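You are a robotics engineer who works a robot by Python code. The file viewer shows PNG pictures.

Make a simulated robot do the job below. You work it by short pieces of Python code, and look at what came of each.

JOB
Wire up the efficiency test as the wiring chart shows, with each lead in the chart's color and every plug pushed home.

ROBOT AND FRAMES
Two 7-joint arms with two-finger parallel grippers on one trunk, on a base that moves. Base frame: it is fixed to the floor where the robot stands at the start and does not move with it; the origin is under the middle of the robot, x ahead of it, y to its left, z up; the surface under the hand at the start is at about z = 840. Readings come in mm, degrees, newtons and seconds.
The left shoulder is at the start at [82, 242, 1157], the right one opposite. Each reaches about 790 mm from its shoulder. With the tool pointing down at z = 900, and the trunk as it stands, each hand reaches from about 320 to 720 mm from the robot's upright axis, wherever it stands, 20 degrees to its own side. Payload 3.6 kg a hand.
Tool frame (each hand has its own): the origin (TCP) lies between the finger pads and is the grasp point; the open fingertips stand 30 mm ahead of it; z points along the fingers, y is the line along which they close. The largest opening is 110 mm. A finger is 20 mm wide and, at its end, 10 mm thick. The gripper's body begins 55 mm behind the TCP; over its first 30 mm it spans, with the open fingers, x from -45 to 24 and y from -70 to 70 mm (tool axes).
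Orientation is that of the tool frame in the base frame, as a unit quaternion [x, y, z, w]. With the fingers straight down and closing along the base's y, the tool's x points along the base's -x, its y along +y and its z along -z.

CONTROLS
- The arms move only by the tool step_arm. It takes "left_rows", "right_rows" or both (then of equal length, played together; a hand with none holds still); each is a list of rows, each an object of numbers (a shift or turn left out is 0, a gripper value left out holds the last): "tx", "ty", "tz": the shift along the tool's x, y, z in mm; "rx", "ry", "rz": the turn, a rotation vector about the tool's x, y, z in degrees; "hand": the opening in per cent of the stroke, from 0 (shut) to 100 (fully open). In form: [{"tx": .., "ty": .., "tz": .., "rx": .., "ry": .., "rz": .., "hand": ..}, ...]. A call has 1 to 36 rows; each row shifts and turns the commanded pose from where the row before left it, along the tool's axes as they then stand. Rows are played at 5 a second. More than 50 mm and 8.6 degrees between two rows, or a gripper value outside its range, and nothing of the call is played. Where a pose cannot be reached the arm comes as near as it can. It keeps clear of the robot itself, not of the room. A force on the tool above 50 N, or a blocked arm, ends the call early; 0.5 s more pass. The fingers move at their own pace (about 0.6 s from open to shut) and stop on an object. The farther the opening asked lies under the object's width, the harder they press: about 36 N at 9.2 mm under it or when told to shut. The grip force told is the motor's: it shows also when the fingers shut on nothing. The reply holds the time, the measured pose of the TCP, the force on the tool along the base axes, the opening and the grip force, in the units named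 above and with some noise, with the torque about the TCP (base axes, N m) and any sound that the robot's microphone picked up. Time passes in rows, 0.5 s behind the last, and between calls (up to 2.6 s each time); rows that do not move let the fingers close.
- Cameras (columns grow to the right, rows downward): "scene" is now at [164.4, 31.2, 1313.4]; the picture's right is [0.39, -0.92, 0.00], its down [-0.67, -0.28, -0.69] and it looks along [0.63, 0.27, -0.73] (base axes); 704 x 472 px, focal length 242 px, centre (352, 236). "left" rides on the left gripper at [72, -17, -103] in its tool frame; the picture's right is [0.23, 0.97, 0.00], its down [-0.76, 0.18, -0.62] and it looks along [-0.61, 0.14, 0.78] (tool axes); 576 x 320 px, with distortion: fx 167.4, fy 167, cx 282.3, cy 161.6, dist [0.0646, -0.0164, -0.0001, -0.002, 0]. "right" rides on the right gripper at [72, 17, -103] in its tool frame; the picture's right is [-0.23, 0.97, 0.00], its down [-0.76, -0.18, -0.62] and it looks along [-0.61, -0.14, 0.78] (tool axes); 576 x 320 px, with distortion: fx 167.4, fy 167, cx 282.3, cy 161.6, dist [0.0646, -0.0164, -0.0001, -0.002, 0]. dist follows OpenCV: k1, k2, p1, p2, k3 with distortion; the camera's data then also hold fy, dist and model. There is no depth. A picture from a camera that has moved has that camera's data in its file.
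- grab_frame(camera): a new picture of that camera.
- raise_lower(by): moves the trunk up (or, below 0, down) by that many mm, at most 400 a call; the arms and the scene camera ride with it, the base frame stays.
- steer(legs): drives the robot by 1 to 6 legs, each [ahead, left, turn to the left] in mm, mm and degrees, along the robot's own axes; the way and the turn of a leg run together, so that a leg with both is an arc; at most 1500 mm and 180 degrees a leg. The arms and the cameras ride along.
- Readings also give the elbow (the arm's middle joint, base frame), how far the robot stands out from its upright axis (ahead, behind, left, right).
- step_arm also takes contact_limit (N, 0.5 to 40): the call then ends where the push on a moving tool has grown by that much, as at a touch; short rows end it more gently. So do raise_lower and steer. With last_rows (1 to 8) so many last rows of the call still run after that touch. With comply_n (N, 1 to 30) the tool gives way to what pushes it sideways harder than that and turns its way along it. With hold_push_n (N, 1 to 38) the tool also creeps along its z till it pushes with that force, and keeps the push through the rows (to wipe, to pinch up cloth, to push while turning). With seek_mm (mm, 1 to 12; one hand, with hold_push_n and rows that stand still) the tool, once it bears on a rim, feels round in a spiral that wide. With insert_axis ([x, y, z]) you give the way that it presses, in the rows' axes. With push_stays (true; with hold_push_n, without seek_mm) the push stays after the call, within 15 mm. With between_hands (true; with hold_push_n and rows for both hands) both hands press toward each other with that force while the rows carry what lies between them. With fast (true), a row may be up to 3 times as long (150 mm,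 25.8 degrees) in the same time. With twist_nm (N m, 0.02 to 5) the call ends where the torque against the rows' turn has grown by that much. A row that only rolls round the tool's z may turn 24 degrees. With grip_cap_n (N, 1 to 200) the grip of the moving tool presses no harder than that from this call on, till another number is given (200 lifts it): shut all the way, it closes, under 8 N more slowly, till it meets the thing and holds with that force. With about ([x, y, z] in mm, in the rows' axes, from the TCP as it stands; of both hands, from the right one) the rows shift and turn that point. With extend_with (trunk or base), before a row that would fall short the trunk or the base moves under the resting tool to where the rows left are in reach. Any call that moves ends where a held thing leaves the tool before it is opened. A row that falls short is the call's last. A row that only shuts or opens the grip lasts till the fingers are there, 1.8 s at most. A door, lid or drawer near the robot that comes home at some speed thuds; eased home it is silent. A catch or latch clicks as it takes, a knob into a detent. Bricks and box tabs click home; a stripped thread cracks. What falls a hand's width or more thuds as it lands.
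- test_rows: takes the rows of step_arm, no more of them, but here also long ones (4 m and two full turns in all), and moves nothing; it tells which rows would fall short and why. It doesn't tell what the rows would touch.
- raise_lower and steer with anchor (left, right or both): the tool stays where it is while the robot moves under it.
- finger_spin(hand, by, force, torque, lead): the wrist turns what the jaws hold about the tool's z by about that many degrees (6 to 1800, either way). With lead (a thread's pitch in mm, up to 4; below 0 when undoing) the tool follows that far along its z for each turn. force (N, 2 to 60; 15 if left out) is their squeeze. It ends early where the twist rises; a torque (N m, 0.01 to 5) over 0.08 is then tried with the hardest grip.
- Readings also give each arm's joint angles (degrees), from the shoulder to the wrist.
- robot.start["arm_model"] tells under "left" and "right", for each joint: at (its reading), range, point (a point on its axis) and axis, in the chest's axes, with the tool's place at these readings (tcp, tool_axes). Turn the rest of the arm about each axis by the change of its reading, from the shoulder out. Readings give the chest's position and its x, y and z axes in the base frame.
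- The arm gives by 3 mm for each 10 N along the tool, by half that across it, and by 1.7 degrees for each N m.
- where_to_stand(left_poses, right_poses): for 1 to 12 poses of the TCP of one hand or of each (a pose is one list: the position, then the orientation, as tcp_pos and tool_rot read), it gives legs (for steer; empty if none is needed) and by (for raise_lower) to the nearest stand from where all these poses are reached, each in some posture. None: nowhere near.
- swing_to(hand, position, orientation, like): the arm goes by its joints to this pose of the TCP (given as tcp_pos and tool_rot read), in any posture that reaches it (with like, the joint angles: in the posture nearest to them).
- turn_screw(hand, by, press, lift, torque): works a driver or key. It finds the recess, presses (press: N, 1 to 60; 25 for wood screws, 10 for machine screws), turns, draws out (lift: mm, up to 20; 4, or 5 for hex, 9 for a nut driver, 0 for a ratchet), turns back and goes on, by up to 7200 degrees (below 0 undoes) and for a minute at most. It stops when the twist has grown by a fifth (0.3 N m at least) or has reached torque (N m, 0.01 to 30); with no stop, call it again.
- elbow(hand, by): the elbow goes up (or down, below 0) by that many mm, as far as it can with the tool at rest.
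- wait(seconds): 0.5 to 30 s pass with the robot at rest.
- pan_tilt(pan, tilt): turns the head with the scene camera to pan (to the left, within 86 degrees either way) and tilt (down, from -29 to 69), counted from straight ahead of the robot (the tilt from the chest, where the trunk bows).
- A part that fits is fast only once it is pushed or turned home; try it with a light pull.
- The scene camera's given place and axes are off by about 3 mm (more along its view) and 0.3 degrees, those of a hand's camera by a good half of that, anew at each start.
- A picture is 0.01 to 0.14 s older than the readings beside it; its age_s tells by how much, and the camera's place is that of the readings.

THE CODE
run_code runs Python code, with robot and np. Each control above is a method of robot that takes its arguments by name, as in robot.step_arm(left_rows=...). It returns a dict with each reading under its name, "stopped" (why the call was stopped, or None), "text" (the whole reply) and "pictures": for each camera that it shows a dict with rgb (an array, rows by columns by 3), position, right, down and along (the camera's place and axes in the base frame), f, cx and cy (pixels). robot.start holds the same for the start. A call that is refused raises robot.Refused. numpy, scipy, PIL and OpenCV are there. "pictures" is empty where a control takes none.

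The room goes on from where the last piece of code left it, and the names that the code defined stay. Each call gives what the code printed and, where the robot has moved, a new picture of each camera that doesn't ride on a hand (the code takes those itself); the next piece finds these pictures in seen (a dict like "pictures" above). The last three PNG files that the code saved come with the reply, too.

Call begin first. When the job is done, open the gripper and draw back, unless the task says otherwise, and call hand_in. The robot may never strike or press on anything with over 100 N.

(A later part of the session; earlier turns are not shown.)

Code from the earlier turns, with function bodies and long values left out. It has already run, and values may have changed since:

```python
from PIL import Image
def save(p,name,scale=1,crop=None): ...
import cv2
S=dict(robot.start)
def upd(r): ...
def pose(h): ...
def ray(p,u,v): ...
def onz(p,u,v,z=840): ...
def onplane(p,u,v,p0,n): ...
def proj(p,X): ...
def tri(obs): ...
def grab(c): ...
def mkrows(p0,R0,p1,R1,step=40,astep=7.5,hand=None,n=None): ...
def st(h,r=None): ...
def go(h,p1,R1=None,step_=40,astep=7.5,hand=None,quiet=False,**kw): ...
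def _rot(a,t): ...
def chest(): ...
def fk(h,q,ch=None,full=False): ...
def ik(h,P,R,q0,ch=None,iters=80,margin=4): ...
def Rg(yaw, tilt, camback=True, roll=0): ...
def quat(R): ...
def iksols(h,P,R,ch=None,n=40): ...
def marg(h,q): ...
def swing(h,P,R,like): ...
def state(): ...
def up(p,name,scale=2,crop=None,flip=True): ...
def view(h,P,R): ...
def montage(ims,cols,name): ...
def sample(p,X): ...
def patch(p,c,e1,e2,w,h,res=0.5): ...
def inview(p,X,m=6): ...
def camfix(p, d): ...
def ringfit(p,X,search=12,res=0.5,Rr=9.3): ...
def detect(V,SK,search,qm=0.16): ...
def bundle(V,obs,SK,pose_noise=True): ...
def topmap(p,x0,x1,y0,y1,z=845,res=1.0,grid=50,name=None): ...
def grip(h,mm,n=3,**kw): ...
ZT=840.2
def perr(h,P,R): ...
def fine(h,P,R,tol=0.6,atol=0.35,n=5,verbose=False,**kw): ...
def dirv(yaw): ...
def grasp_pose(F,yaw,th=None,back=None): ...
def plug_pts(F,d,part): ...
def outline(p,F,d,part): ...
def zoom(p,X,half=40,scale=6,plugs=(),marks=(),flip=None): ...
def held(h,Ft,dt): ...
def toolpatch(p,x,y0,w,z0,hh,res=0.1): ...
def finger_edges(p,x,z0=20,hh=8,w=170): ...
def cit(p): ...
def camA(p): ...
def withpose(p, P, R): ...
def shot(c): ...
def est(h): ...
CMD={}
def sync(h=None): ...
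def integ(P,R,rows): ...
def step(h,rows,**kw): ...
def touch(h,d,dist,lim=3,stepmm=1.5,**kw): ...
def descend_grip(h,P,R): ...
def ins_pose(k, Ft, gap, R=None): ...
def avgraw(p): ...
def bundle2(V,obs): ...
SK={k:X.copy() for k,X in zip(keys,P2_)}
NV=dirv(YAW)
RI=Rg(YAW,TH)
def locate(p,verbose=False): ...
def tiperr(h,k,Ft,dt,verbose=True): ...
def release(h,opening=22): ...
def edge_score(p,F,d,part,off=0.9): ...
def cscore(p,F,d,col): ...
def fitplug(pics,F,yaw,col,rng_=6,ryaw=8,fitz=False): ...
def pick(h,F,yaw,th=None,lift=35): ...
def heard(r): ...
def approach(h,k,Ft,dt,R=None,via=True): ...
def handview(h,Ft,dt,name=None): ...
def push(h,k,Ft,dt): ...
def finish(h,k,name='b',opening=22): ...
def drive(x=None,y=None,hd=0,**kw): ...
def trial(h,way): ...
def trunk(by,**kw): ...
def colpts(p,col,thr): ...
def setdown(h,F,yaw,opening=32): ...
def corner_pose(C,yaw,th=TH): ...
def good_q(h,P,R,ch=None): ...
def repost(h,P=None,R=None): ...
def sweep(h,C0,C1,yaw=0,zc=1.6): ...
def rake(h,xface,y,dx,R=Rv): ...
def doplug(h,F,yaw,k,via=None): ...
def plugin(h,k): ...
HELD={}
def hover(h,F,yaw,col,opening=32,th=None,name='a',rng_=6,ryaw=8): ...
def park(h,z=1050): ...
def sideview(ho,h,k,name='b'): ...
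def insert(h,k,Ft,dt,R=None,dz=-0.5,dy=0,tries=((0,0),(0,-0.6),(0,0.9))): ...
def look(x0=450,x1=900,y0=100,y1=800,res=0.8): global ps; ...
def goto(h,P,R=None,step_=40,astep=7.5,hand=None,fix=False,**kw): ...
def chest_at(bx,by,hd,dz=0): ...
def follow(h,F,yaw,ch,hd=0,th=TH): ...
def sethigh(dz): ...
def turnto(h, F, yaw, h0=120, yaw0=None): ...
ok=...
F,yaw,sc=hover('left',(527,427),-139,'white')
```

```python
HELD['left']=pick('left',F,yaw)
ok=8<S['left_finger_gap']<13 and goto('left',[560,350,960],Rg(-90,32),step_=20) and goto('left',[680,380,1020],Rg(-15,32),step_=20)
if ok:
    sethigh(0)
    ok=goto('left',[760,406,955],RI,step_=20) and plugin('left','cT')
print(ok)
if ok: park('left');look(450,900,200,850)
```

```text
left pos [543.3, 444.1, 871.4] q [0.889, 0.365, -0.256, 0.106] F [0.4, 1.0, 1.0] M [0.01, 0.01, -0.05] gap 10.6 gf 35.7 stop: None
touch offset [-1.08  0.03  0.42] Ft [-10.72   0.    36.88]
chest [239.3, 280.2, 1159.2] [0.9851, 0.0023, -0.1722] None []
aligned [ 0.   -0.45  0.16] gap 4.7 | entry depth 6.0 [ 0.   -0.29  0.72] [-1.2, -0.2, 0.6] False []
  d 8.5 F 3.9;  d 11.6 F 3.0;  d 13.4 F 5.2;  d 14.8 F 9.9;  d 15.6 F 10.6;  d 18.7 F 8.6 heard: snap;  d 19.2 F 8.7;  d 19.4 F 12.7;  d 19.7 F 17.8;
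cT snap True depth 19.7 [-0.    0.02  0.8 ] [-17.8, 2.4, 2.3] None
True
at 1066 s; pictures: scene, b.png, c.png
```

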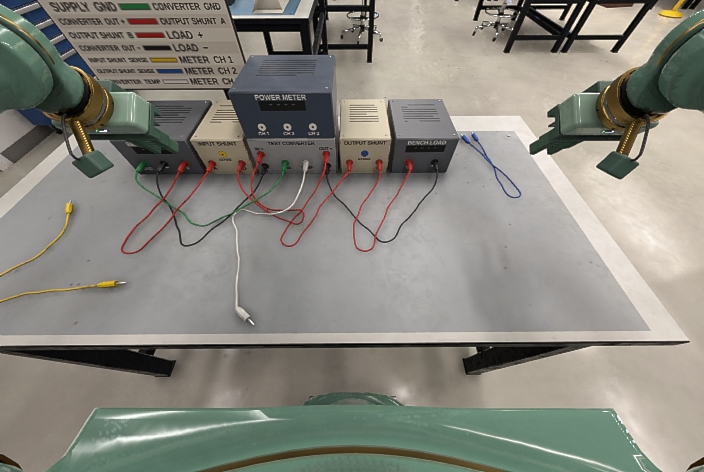

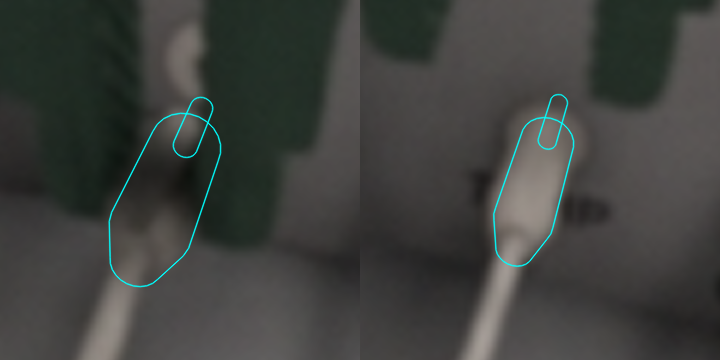

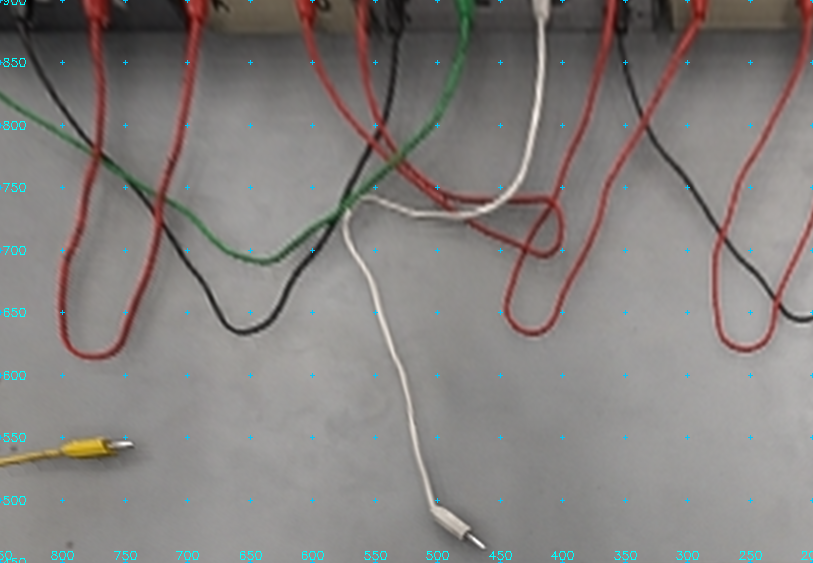

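```python
drive(160,290);sethigh(60)
turnto('left',(473,475),-125)
F,yaw,sc=hover('left',(473,475),-125,'white')
ok=False
if sc>3.2:
    HELD['left']=pick('left',F,yaw)
    ok=8<S['left_finger_gap']<13 and goto('left',[520,330,950],Rg(-90,32),step_=20) and goto('left',[650,330,1060],Rg(-20,32),step_=20)
    if ok:
        drive(185,240)
        ok=goto('left',[760,374,1040],RI,step_=20) and plugin('left','m3')
print(ok)
if ok: park('left',1100);look(450,900,200,850)
```

```text
base [159.4, 289.6, -0.0] None []
chest [204.1, 290.2, 1219.6] [0.9928, 0.0023, -0.1194] None []
plug [473 475] -125 -> [471.19 471.76 845.8 ] -126.6 score 4.0 [61.3, 61.4, -77.5, 117.2, 123.2, -86.1, -53.7]
left pos [487.7, 495.8, 870.8] q [0.858, 0.433, -0.247, 0.123] F [0.9, 0.8, 1.6] M [-0.02, -0.03, 0.01] gap 10.7 gf 36.0 stop: None
touch offset [-0.24  0.53  0.09] Ft [-11.78   0.    37.14]
base [187.8, 240.1, 0.2] None []
aligned [ 0.   -0.28  0.21] gap 3.1 | entry depth 6.1 [ 0.   -0.06  2.17] [-1.2, 0.7, -2.1] False []
  d 8.3 F 3.9;  d 12.6 F 2.9;  d 13.8 F 5.0;  d 15.0 F 9.6;  d 15.7 F 9.3;  d 18.1 F 7.6 heard: snap;  d 19.0 F 7.2;  d 19.6 F 10.1;  d 19.6 F 14.4;  d 19.6 F 20.5;
m3 snap True depth 19.6 [-0.    0.1   2.28] [-20.5, 3.0, -1.5] None
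True
at 1117 s; pictures: scene, a.png, b.png, c.png
```

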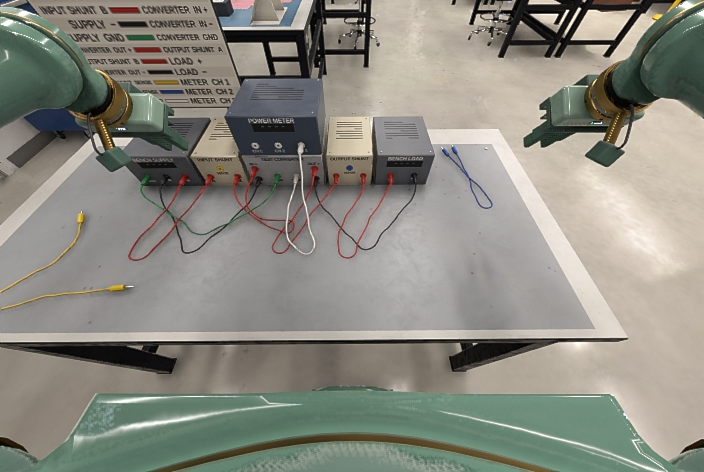

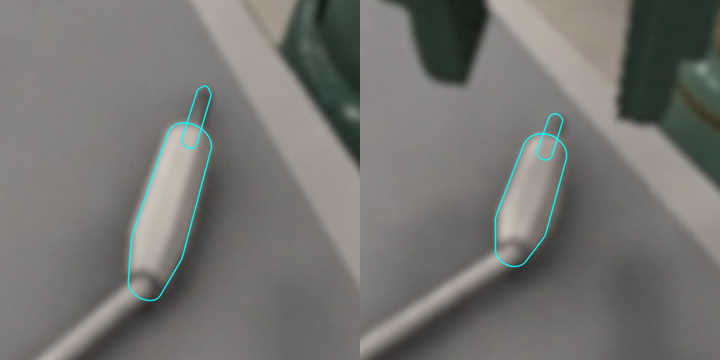

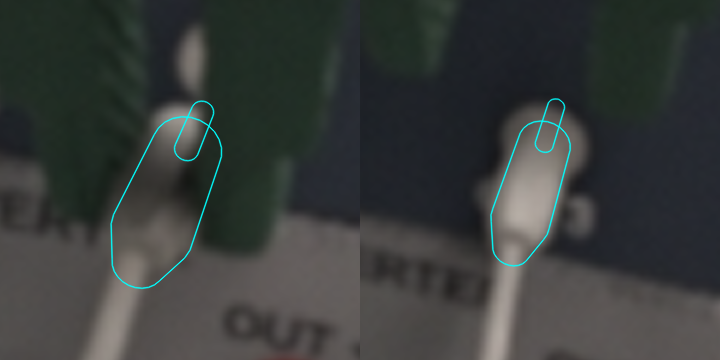

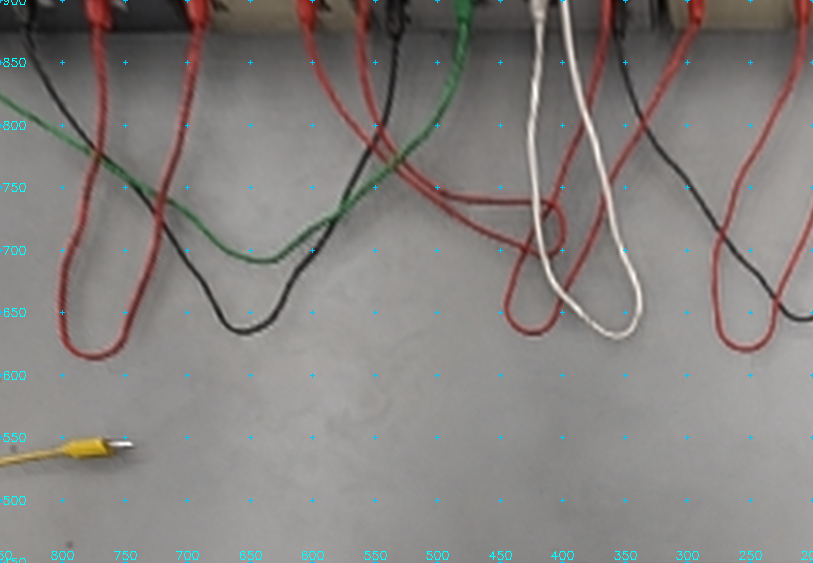

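```python
sethigh(0);drive(178,520)
turnto('left',(541,760),-85)
F,yaw,sc=hover('left',(541,760),-85,'yellow')
ok=False
if sc>3.3: ok=doplug('left',F,yaw,'iS',via=[([620,640,960],Rg(-55,32)),([740,615,975],Rg(-5,32))])
print(ok)
if ok: park('left');look(450,900,400,1100)
```

```text
chest [247.2, 240.9, 1161.5] [0.9851, 0.0022, -0.1719] None []
base [174.3, 511.7, 0.6] None []
plug [541 760] -85 -> [541.97 756.78 845.8 ] -83.5 score 4.6 [49.7, 83.0, -57.5, 127.6, 117.3, -66.1, -31.0]
left pos [538.8, 786.6, 870.7] q [0.64, 0.717, -0.186, 0.206] F [0.4, -0.6, 1.4] M [-0.04, -0.02, 0.0] gap 10.8 gf 35.6 stop: None
touch offset [ 0.45  0.64 -0.18] Ft [-12.1    0.    37.11]
aligned [-0.    0.52  0.03] gap 1.7 | entry depth 4.5 [ 0.   -0.29  0.7 ] [-1.3, 0.2, -0.7] False []
  d 6.8 F 2.4;  d 9.8 F 2.2;  d 12.8 F 2.6;  d 14.9 F 7.9;  d 17.3 F 7.7;  d 19.1 F 10.0 heard: snap;  d 18.9 F 13.6;  d 19.4 F 17.0;  d 19.5 F 20.8;
iS snap True depth 19.5 [ 0.   -0.26  1.2 ] [-20.8, 3.3, -0.5] None
True
at 1167 s; pictures: scene, a.png, b.png, c.png
```

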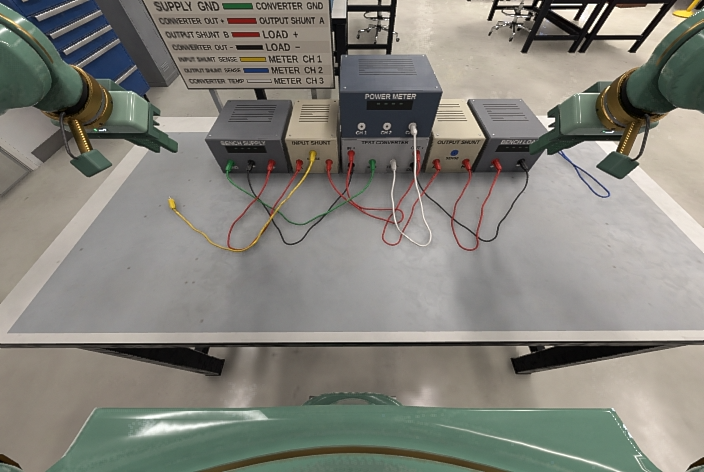

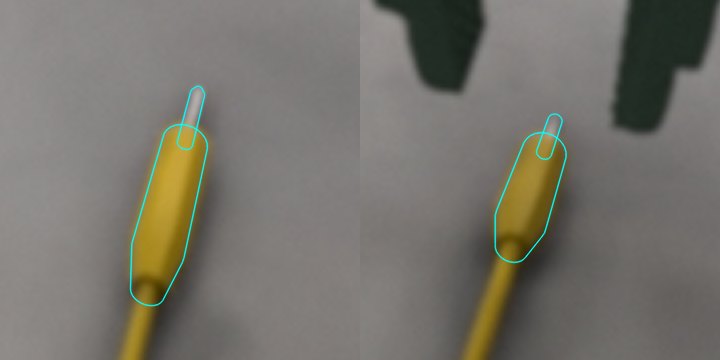

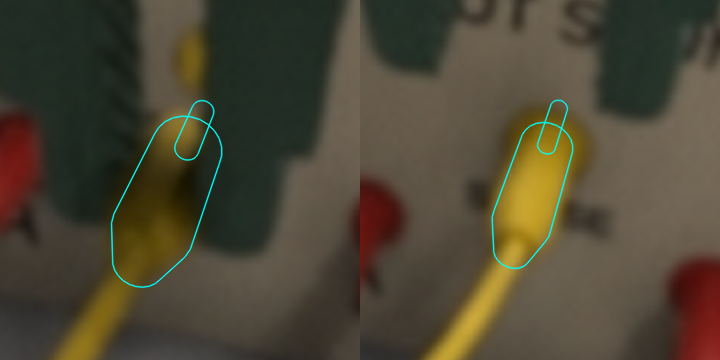

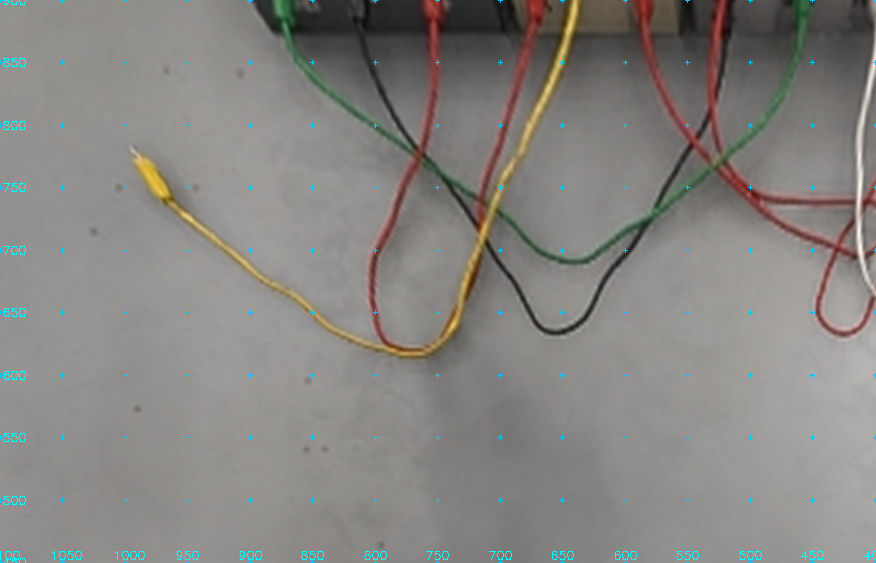

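```python
drive(180,620)
F,yaw,sc=hover('left',(771,987),36,'yellow')
ok=False
if sc>3.3:
    HELD['left']=pick('left',F,yaw)
    ok=8<S['left_finger_gap']<13 and goto('left',[730,900,1000],Rg(15,32),step_=20) and goto('left',[720,760,1070],Rg(0,32),step_=20)
    if ok:
        drive(185,370)
        ok=goto('left',[760,494,1045],RI,step_=20) and plugin('left','m1')
print(ok)
if ok: park('left',1080);look(450,900,300,1000)
```

```text
base [179.3, 616.6, 0.5] None []
plug [771 987] 36 -> [766.51 984.62 845.8 ] 34.5 score 4.9 [68.1, 53.8, -65.7, 104.1, 73.4, -104.6, 112.9]
left pos [741.6, 969.1, 870.5] q [-0.286, 0.918, 0.082, 0.262] F [1.2, -0.2, 0.9] M [0.0, -0.05, 0.0] gap 11.0 gf 35.6 stop: None
touch offset [-0.42  0.15 -0.17] Ft [-12.02   0.    36.87]
base [185.6, 368.3, 0.7] None []
aligned [ 0.   -0.53 -0.75] gap 3.1 | entry depth 7.0 [-0.    0.06  1.19] [-0.4, -0.4, -0.9] False []
  d 10.1 F 1.6;  d 12.8 F 2.8;  d 13.8 F 4.9;  d 15.1 F 8.7;  d 17.8 F 8.1;  d 20.1 F 8.1 heard: snap;  d 19.9 F 13.2;  d 19.9 F 17.0;
m1 snap True depth 19.9 [-0.    0.22  1.48] [-17.0, 1.9, -3.0] None
True
at 1210 s; pictures: scene, a.png, b.png, c.png
```

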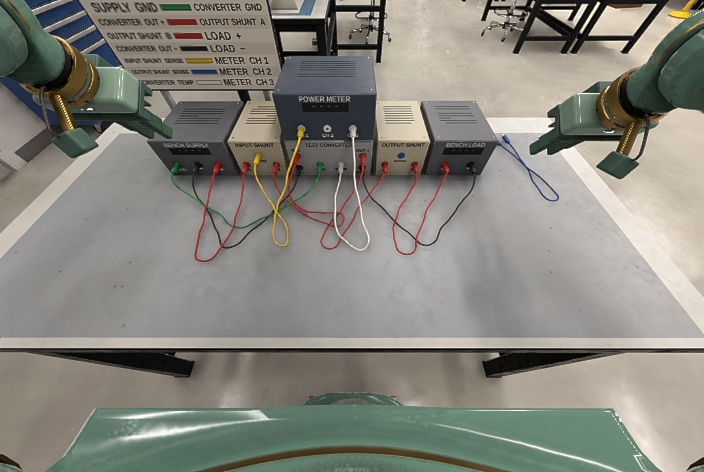

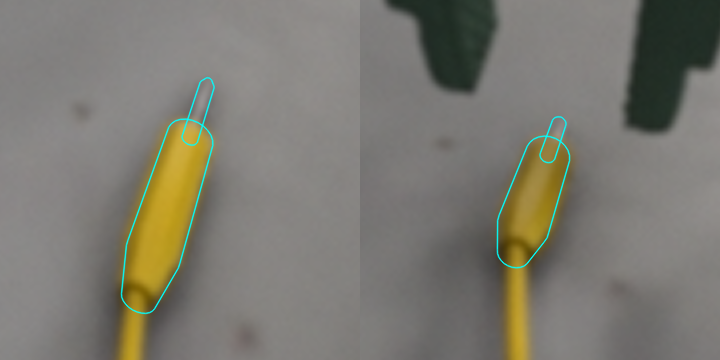

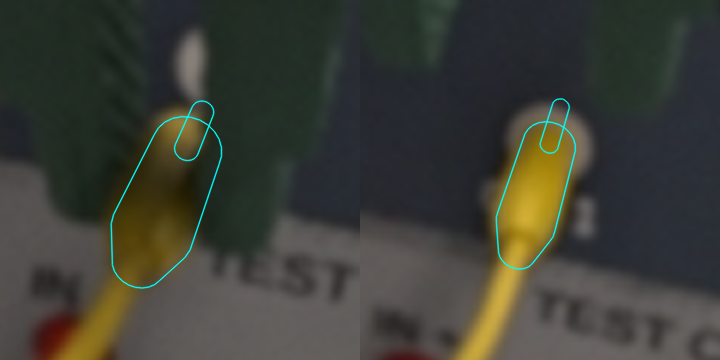

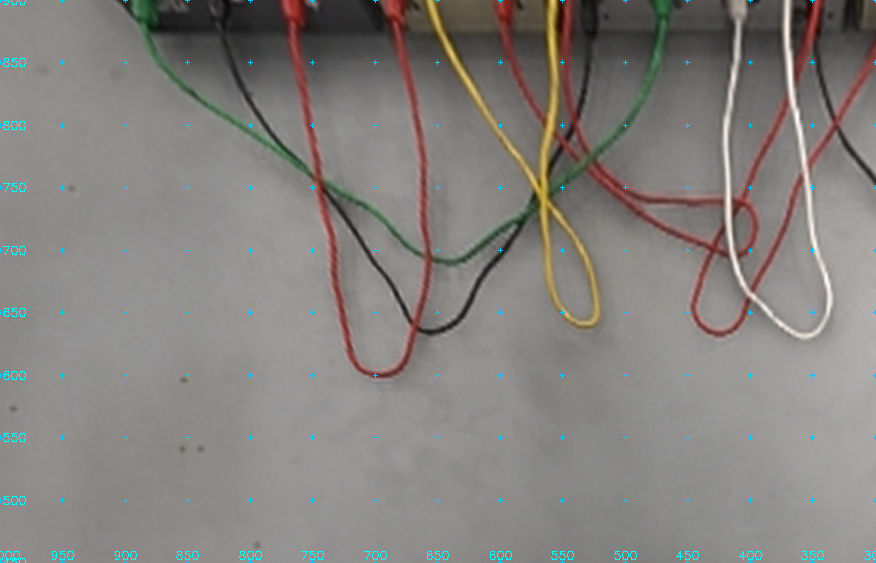

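```python
drive(185,120)
Rv=Rg(90,0)
goto('right',[785,-130,950],Rv,hand=22/1.1)
a=shot('right');topmap(a,720,900,-220,-60,z=842,res=0.25,grid=20,name='a');print(S['right_joint angles'])
```

```text
base [187.6, 114.0, 0.5] None []
[81.9, 33.1, -61.4, 73.8, 116.2, -129.0, -8.5]
at 1218 s; pictures: scene, a.png
```

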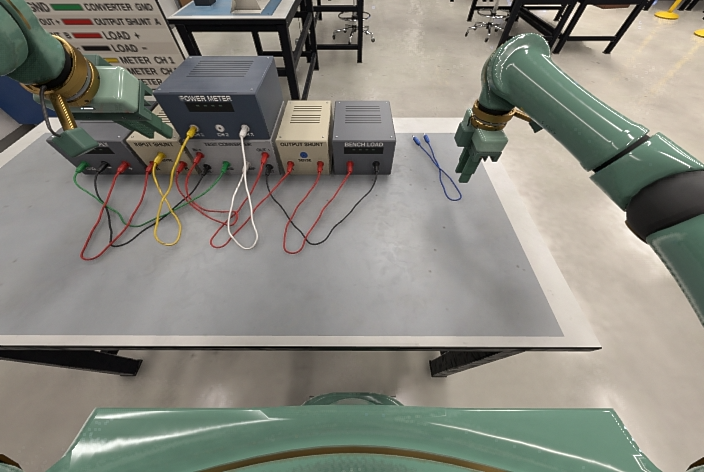

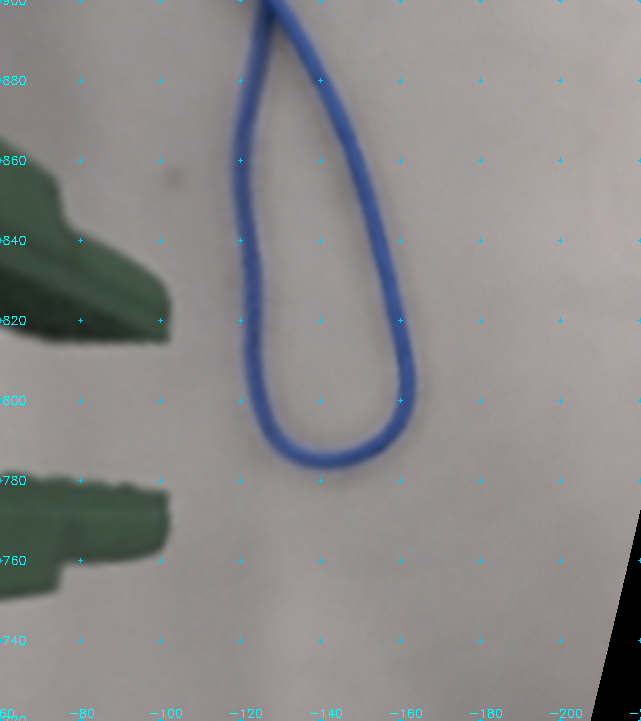

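```python
P=np.array([787,-142,ZT+30])
goto('right',P+[0,0,10],Rv,step_=20,fix=True)
touch('right',[0,0,-1],14,lim=2.5,stepmm=1.2);st('right')
upd(robot.step_arm(right_rows=[{'hand':0}]+[{}]*5,grip_cap_n=12));st('right')
goto('right',CMD['right'][0]+[0,0,10],Rv,step_=5)
goto('right',[515,-150,882],Rv,step_=14);st('right')
goto('right',[515,-150,873],Rv,step_=4,contact_limit=4)
upd(robot.step_arm(right_rows=[{'hand':20}]+[{}]*2,grip_cap_n=200))
goto('right',[520,-150,960],Rv,step_=20)
goto('right',[800,-120,960],Rg(0,20),hand=100)
a=shot('right');park('right');ps=shot('scene')
montage([topmap(a,680,860,-220,-40,res=0.35,grid=20),topmap(ps,480,860,-280,50,res=0.74)],2,'a')
```

```text
right pos [786.1, -141.1, 869.3] q [-0.707, 0.708, -0.001, 0.002] F [0.3, -0.3, 1.0] M [0.03, 0.04, 0.0] gap 21.7 gf 0.1 stop: stopped in row 11 (right hand): the force on the tool changed by as much as was asked; the commanded pose now lies on the row's line, as far along as the tool got
right pos [786.3, -141.5, 869.8] q [0.707, -0.707, 0.0, 0.001] F [-0.7, 0.0, 0.7] M [0.02, 0.01, -0.03] gap 3.7 gf 13.2 stop: None
right pos [514.2, -151.6, 883.3] q [0.707, -0.707, 0.0, 0.001] F [0.0, 0.4, 0.5] M [0.01, 0.0, 0.02] gap 3.4 gf 12.9 stop: None
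at 1242 s; pictures: scene, a.png
```

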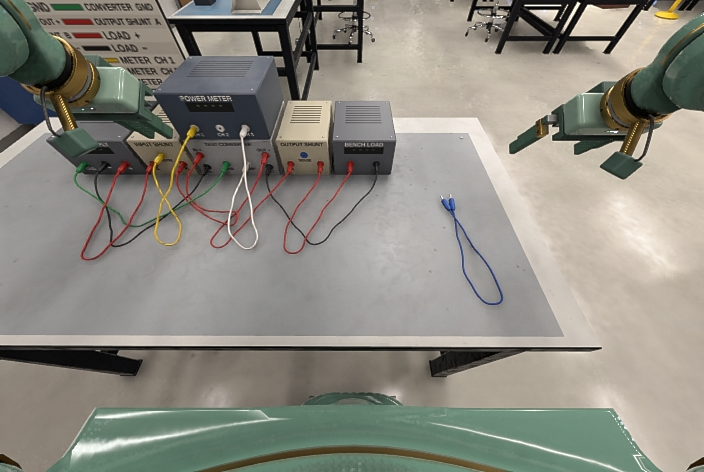

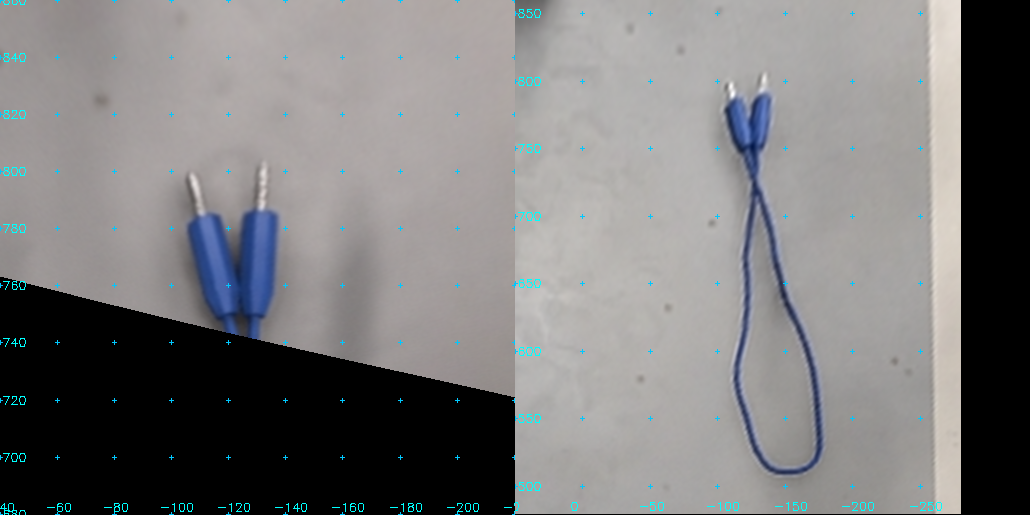

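```python
Rv=Rg(12,0)
goto('right',[800,-108,925],Rv,hand=14/1.1)
a=shot('right')
Fb,yb,s=fitplug([a],(782,-111),14,'blue',4,5);print(Fb,yb,s)
Fb2,yb2,s=fitplug([a],(784,-131),-4,'blue',4,5);print(Fb2,yb2,s)
zoom(a,Fb,half=45,scale=5,plugs=[(Fb,dirv(yb)),(Fb2,dirv(yb2))]).save('a.png')
if np.linalg.norm(Fb[:2]-[782,-111])<4:
    Rv=Rg(yb,0);P=Fb+14*dirv(yb)+1.0*dirv(yb+90);P[2]=ZT+30
    goto('right',P+[0,0,15],Rv,fix=True);touch('right',[0,0,-1],19,lim=2.5,stepmm=1.2);st('right')
    if CMD['right'][0][2]<872.5:
        goto('right',CMD['right'][0]+[0,0,1],Rv)
        upd(robot.step_arm(right_rows=[{'hand':0}]+[{}]*5,grip_cap_n=12));st('right')
        goto('right',CMD['right'][0]+[0,0,1.5],Rv)
        goto('right',CMD['right'][0]+[-5,60,0],Rg(25,0),step_=6)
        upd(robot.step_arm(right_rows=[{'hand':20}]+[{}]*2,grip_cap_n=200))
    goto('right',CMD['right'][0]+[0,0,80],step_=15)
    b=shot('right');topmap(b,700,860,-180,0,res=0.35,grid=20,name='b')
```

```text
[ 782.23 -111.21  845.8 ] 12.999467746724779 4.0152845148378065
[ 783.4  -130.68  845.8 ] -1.4594711687566173 4.205796723592492
right pos [795.8, -107.5, 870.3] q [-0.112, 0.994, 0.0, 0.001] F [-1.0, -0.5, 3.0] M [0.02, 0.05, 0.01] gap 14.3 gf 0.0 stop: stopped in row 16 (right hand): the force on the tool changed by as much as was asked; the commanded pose now lies on the row's line, as far along as the tool got
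right pos [795.6, -107.1, 871.0] q [-0.111, 0.994, -0.001, 0.0] F [0.2, -0.5, 0.0] M [0.02, 0.01, 0.04] gap 3.4 gf 12.0 stop: None
at 1258 s; pictures: scene, a.png, b.png
```

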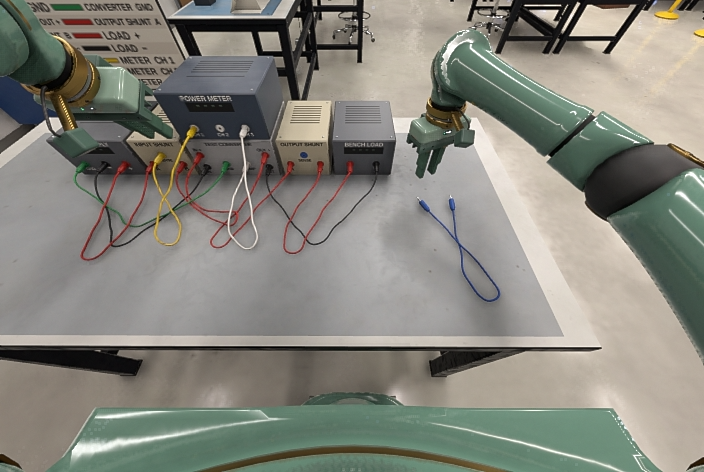

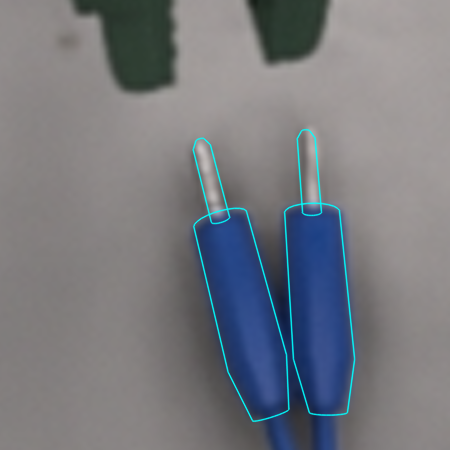

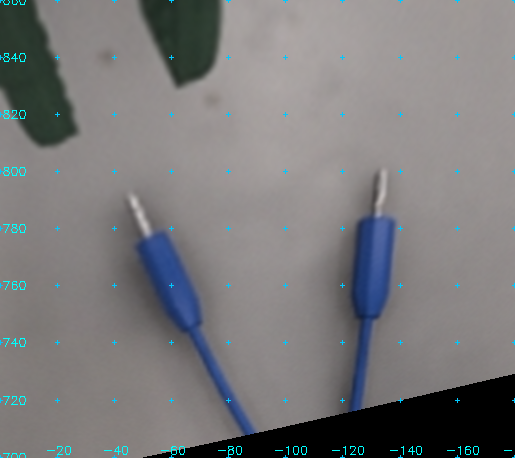

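```python
park('right');drive(185,270)
F,yaw,sc=hover('right',(776,-53),24,'blue')
ok=False
if sc>3.0: ok=doplug('right',F,yaw,'oS',via=[([740,40,965],Rg(35,32)),([750,230,975],Rg(10,32))])
print(ok)
if ok: goto('right',[760,120,1060],RI);goto('right',[700,-200,1080],Rg(0,32));look(450,900,-300,500)
```

```text
base [185.1, 267.2, 0.6] None []
plug [776 -53] 24 -> [777.   -52.58 845.8 ] 24.7 score 4.2 [58.3, 63.3, -54.0, 101.5, 86.7, -69.9, 28.5]
right pos [750.2, -63.3, 870.8] q [-0.206, 0.939, 0.058, 0.269] F [0.4, -0.6, 0.4] M [0.03, 0.01, 0.03] gap 10.6 gf 36.5 stop: None
touch offset [ 2.15  1.36 -0.06] Ft [-9.55  0.   35.51]
aligned [ 0.   -0.3  -0.31] gap 4.5 | entry depth 6.7 [-0.    0.46  0.34] [-2.5, -0.3, -1.2] False []
  d 9.5 F 2.8;  d 11.1 F 6.2;  d 13.0 F 10.7;  d 14.0 F 7.8;  d 16.6 F 12.0 heard: snap;  d 16.1 F 15.9;  d 16.6 F 20.3;  d 16.9 F 25.0;
oS snap True depth 16.9 [-0.    0.51  0.67] [-25.0, -3.6, -2.2] None
True
at 1303 s; pictures: scene, a.png, b.png, c.png
```

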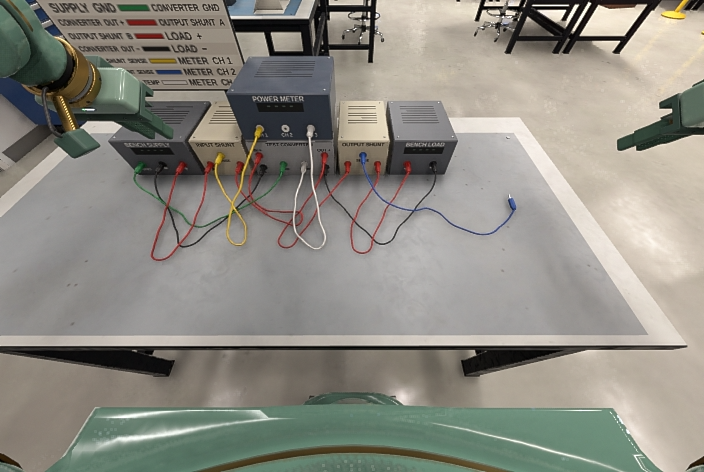

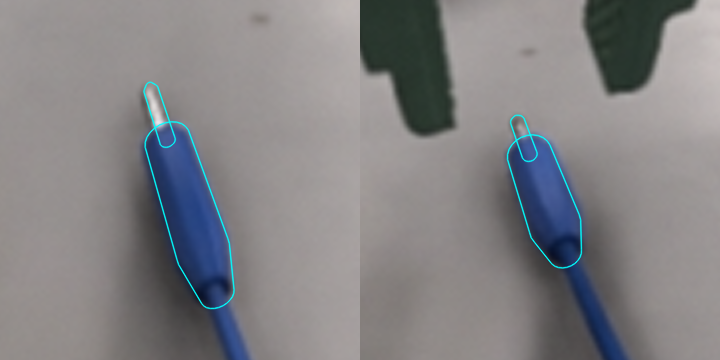

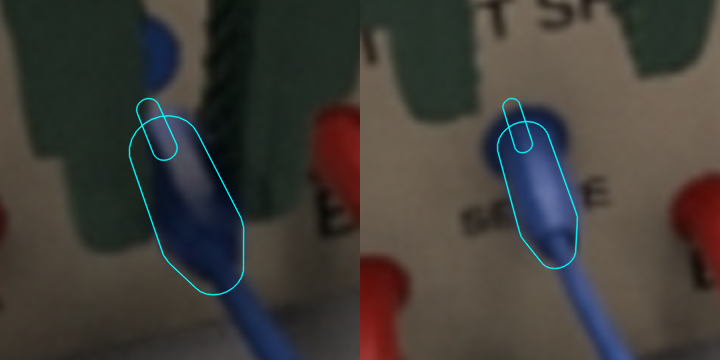

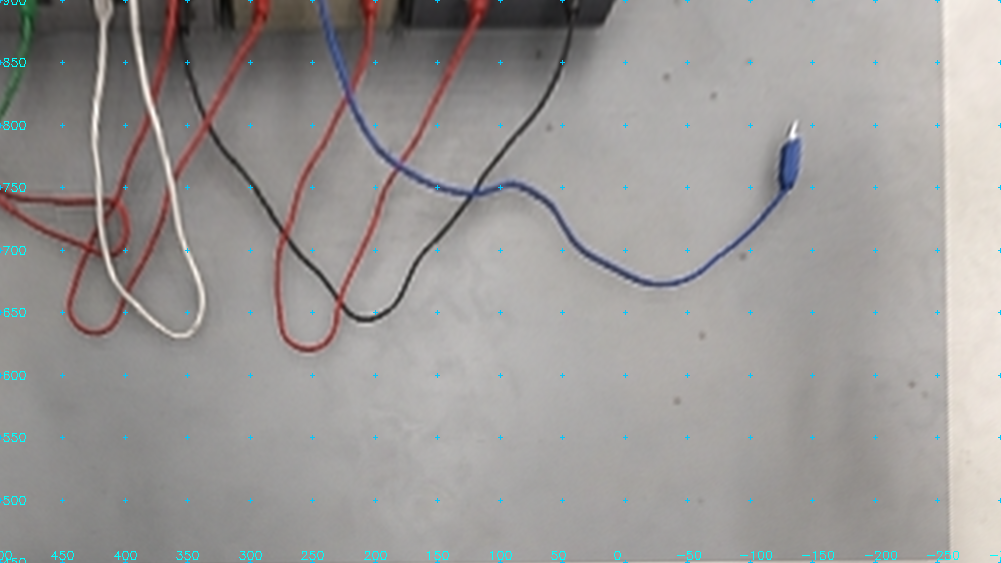

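```python
drive(185,170)
F,yaw,sc=hover('right',(784,-133),-7,'blue')
ok=False
if sc>3.0:
    HELD['right']=pick('right',F,yaw)
    ok=8<S['right_finger_gap']<13 and goto('right',[720,-60,980],Rg(15,32),step_=20) and goto('right',[690,80,1080],Rg(25,32),step_=20)
    if ok:
        drive(185,510)
        ok=goto('right',[740,434,1060],RI,step_=20) and plugin('right','m2')
print(ok)
if ok: goto('right',[750,400,1110],RI);park('right',1100);look(450,900,0,900)
```

```text
base [184.3, 168.6, 0.2] None []
plug [ 784 -133] -7 -> [ 784.38 -132.08  845.8 ] -6.3 score 4.7 [61.0, 54.0, -57.5, 106.8, 70.5, -90.6, 80.0]
right pos [754.8, -130.4, 870.9] q [0.051, 0.96, -0.018, 0.274] F [0.5, 0.0, -0.4] M [0.03, 0.01, -0.04] gap 11.0 gf 35.9 stop: None
touch offset [-1.52 -1.37 -0.07] Ft [-12.9    0.    37.54]
base [180.1, 511.8, 0.8] None []
aligned [-0.    0.07 -0.21] gap 4.8 | entry depth 7.2 [ 0.01 -0.88  1.57] [-2.9, 2.4, -4.9] False []
  d 10.1 F 2.3;  d 12.9 F 2.3;  d 15.0 F 5.4;  d 16.2 F 9.3;  d 18.6 F 8.4;  d 19.5 F 8.2 heard: snap;  d 20.3 F 12.9;  d 19.8 F 14.5;  d 20.8 F 21.8;  d 20.9 F 27.4;
m2 snap True depth 20.9 [ 0.   -0.08  1.81] [-27.4, -2.5, -2.3] None
True
at 1351 s; pictures: scene, a.png, b.png, c.png
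```

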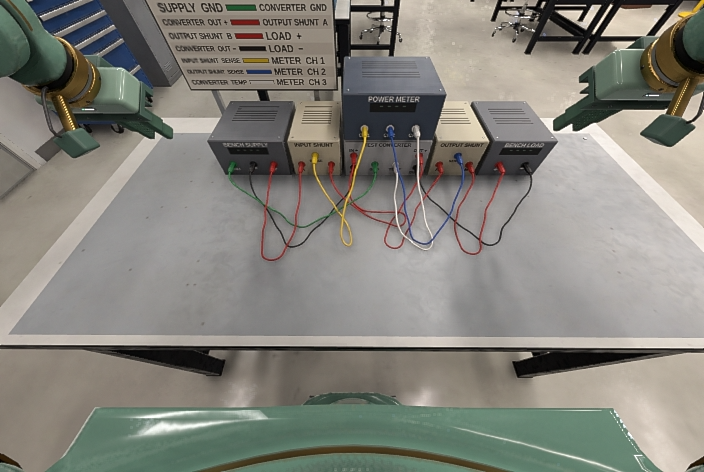

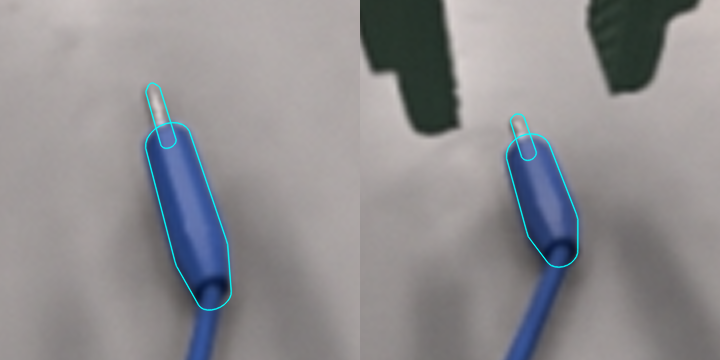

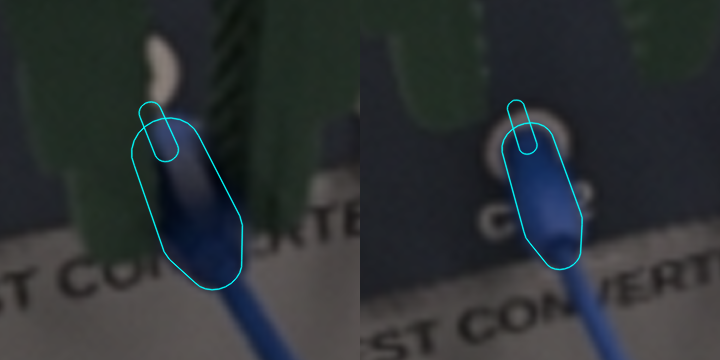

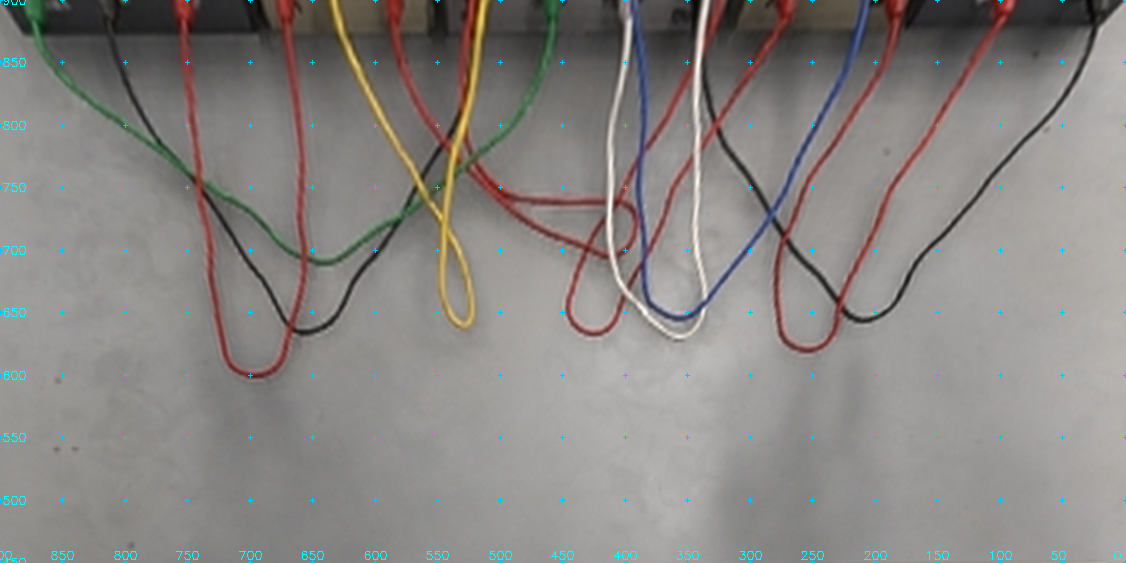

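```python
Z=[]
drive(185,300)
goto('right',[740,0,1040],Rg(90,0),hand=0)
for P in([783,40,1040],[783,60,962],[783,170,962],[783,260,1045],[783,340,1050]):
    if not goto('right',P,Rg(90,0),step_=20,contact_limit=5):break
    Z.append(shot('right'))
goto('right',[720,200,1090],Rg(60,15));park('right',1080)
drive(185,580)
goto('left',[740,920,1040],Rg(-90,0),hand=0)
for P in([783,870,962],[783,780,962],[783,690,962],[783,640,1045],[783,530,1050]):
    if not goto('left',P,Rg(-90,0),step_=20,contact_limit=5):break
    Z.append(shot('left'))
goto('left',[720,700,1090],Rg(-60,15));park('left',1080)
montage([up(p,None,0.8) for p in Z],3,'a')
```

```text
base [184.1, 304.0, -0.2] None []
base [185.5, 577.4, 0.2] None []
at 1420 s; pictures: scene, a.png
```

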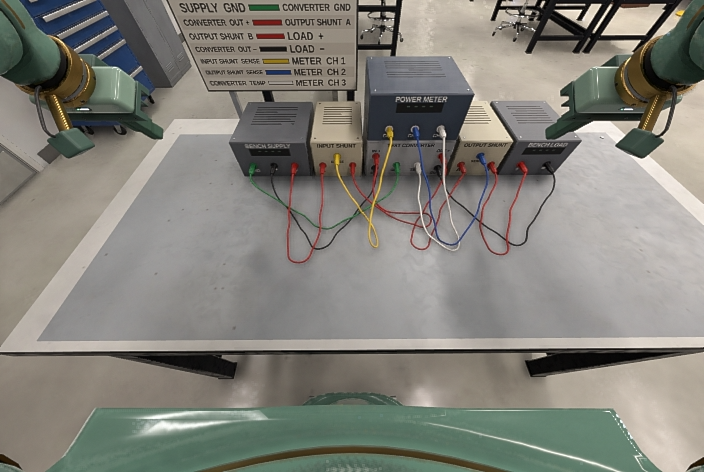

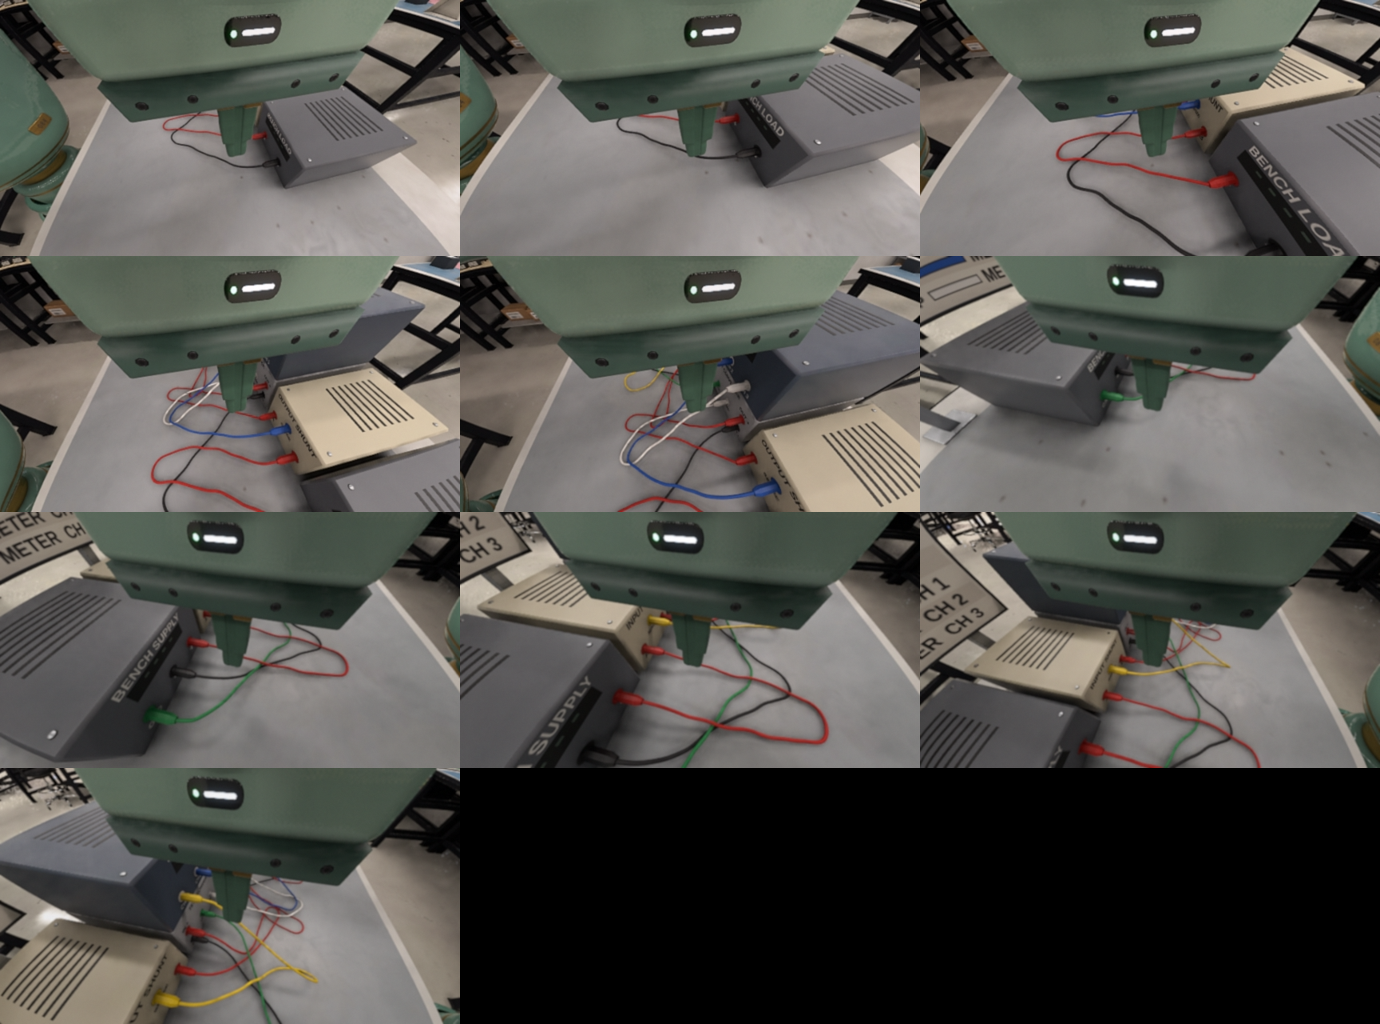

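```python
goto('right',[730,330,1090],Rg(90,0))
for P in([783,420,1052],[783,490,1052]):
    if not goto('right',P,Rg(90,0),step_=20,contact_limit=5):break
    Z.append(shot('right'))
goto('right',[720,350,1100],Rg(60,15));park('right',1080)
best=dict(sG=6,sM=7,sP=7,iA=7,iS=9,iB=9,cIP=9,cIM=9,cG=11,cT=10,cOP=4,cOM=10,oA=4,oS=4,oB=3,lP=2,lM=1,m1=9,m2=11,m3=10)
ims=[]
for k,i in best.items():
    im=np.array(zoom(Z[i],SK[k]-18*NV,half=28,scale=5,plugs=[(SK[k],NV)])).copy();cv2.putText(im,k,(4,20),0,0.7,(255,255,0),2);ims.append(Image.fromarray(im))
montage(ims,5,'a')
```

```text
at 1439 s; pictures: scene, a.png
```

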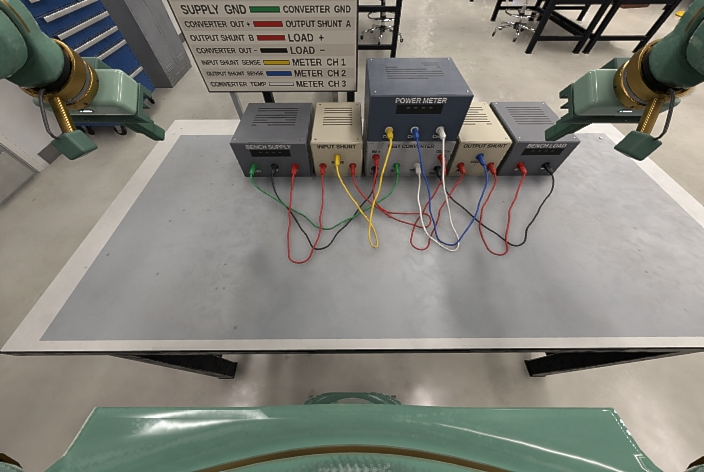

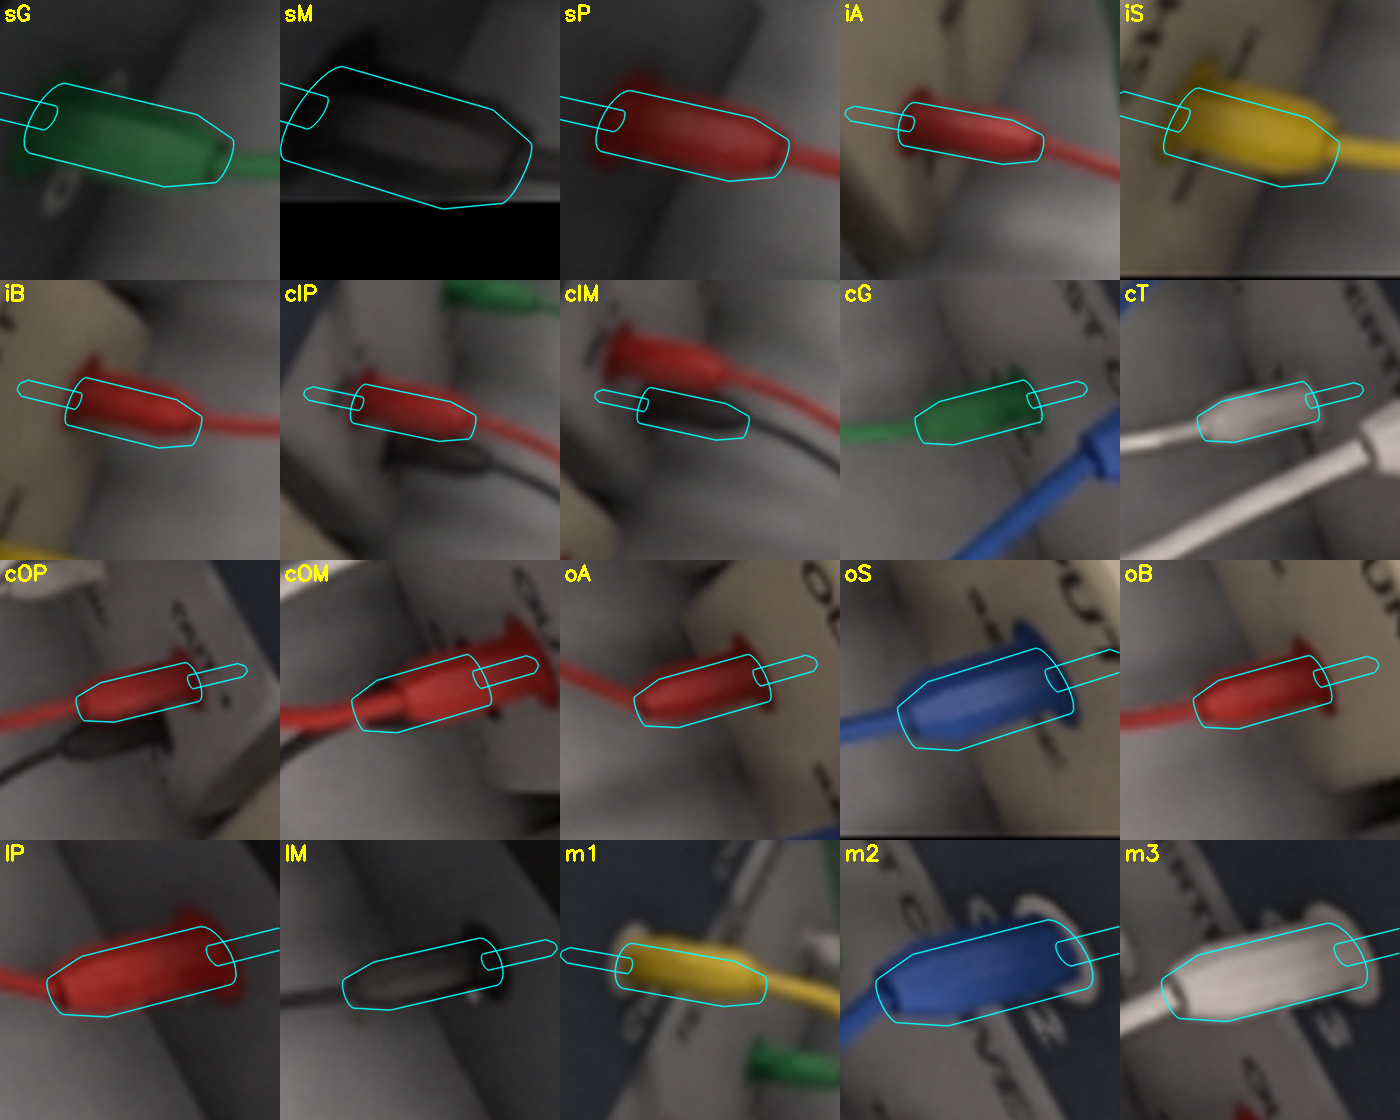

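```python
upd(robot.step_arm(left_rows=[{'hand':100},{}],right_rows=[{'hand':100},{}]))
upd(robot.pan_tilt(pan=0,tilt=45))
ps=shot('scene');up(ps,'a',3.2,(190,30,610,320))
drive(0,560);st('left');st('right')
```

```text
base [-0.7, 561.5, 0.2] None []
left pos [538.4, 907.3, 1079.6] q [0.002, 0.962, -0.002, 0.274] F [-0.7, -0.4, -0.2] M [0.01, -0.02, -0.02] gap 109.6 gf 0.1 stop: None
right pos [537.7, 211.8, 1079.1] q [0.0, 0.961, 0.0, 0.276] F [-0.6, -0.5, -0.7] M [0.04, 0.04, -0.02] gap 109.9 gf 0.1 stop: None
at 1444 s; pictures: scene, a.png
```

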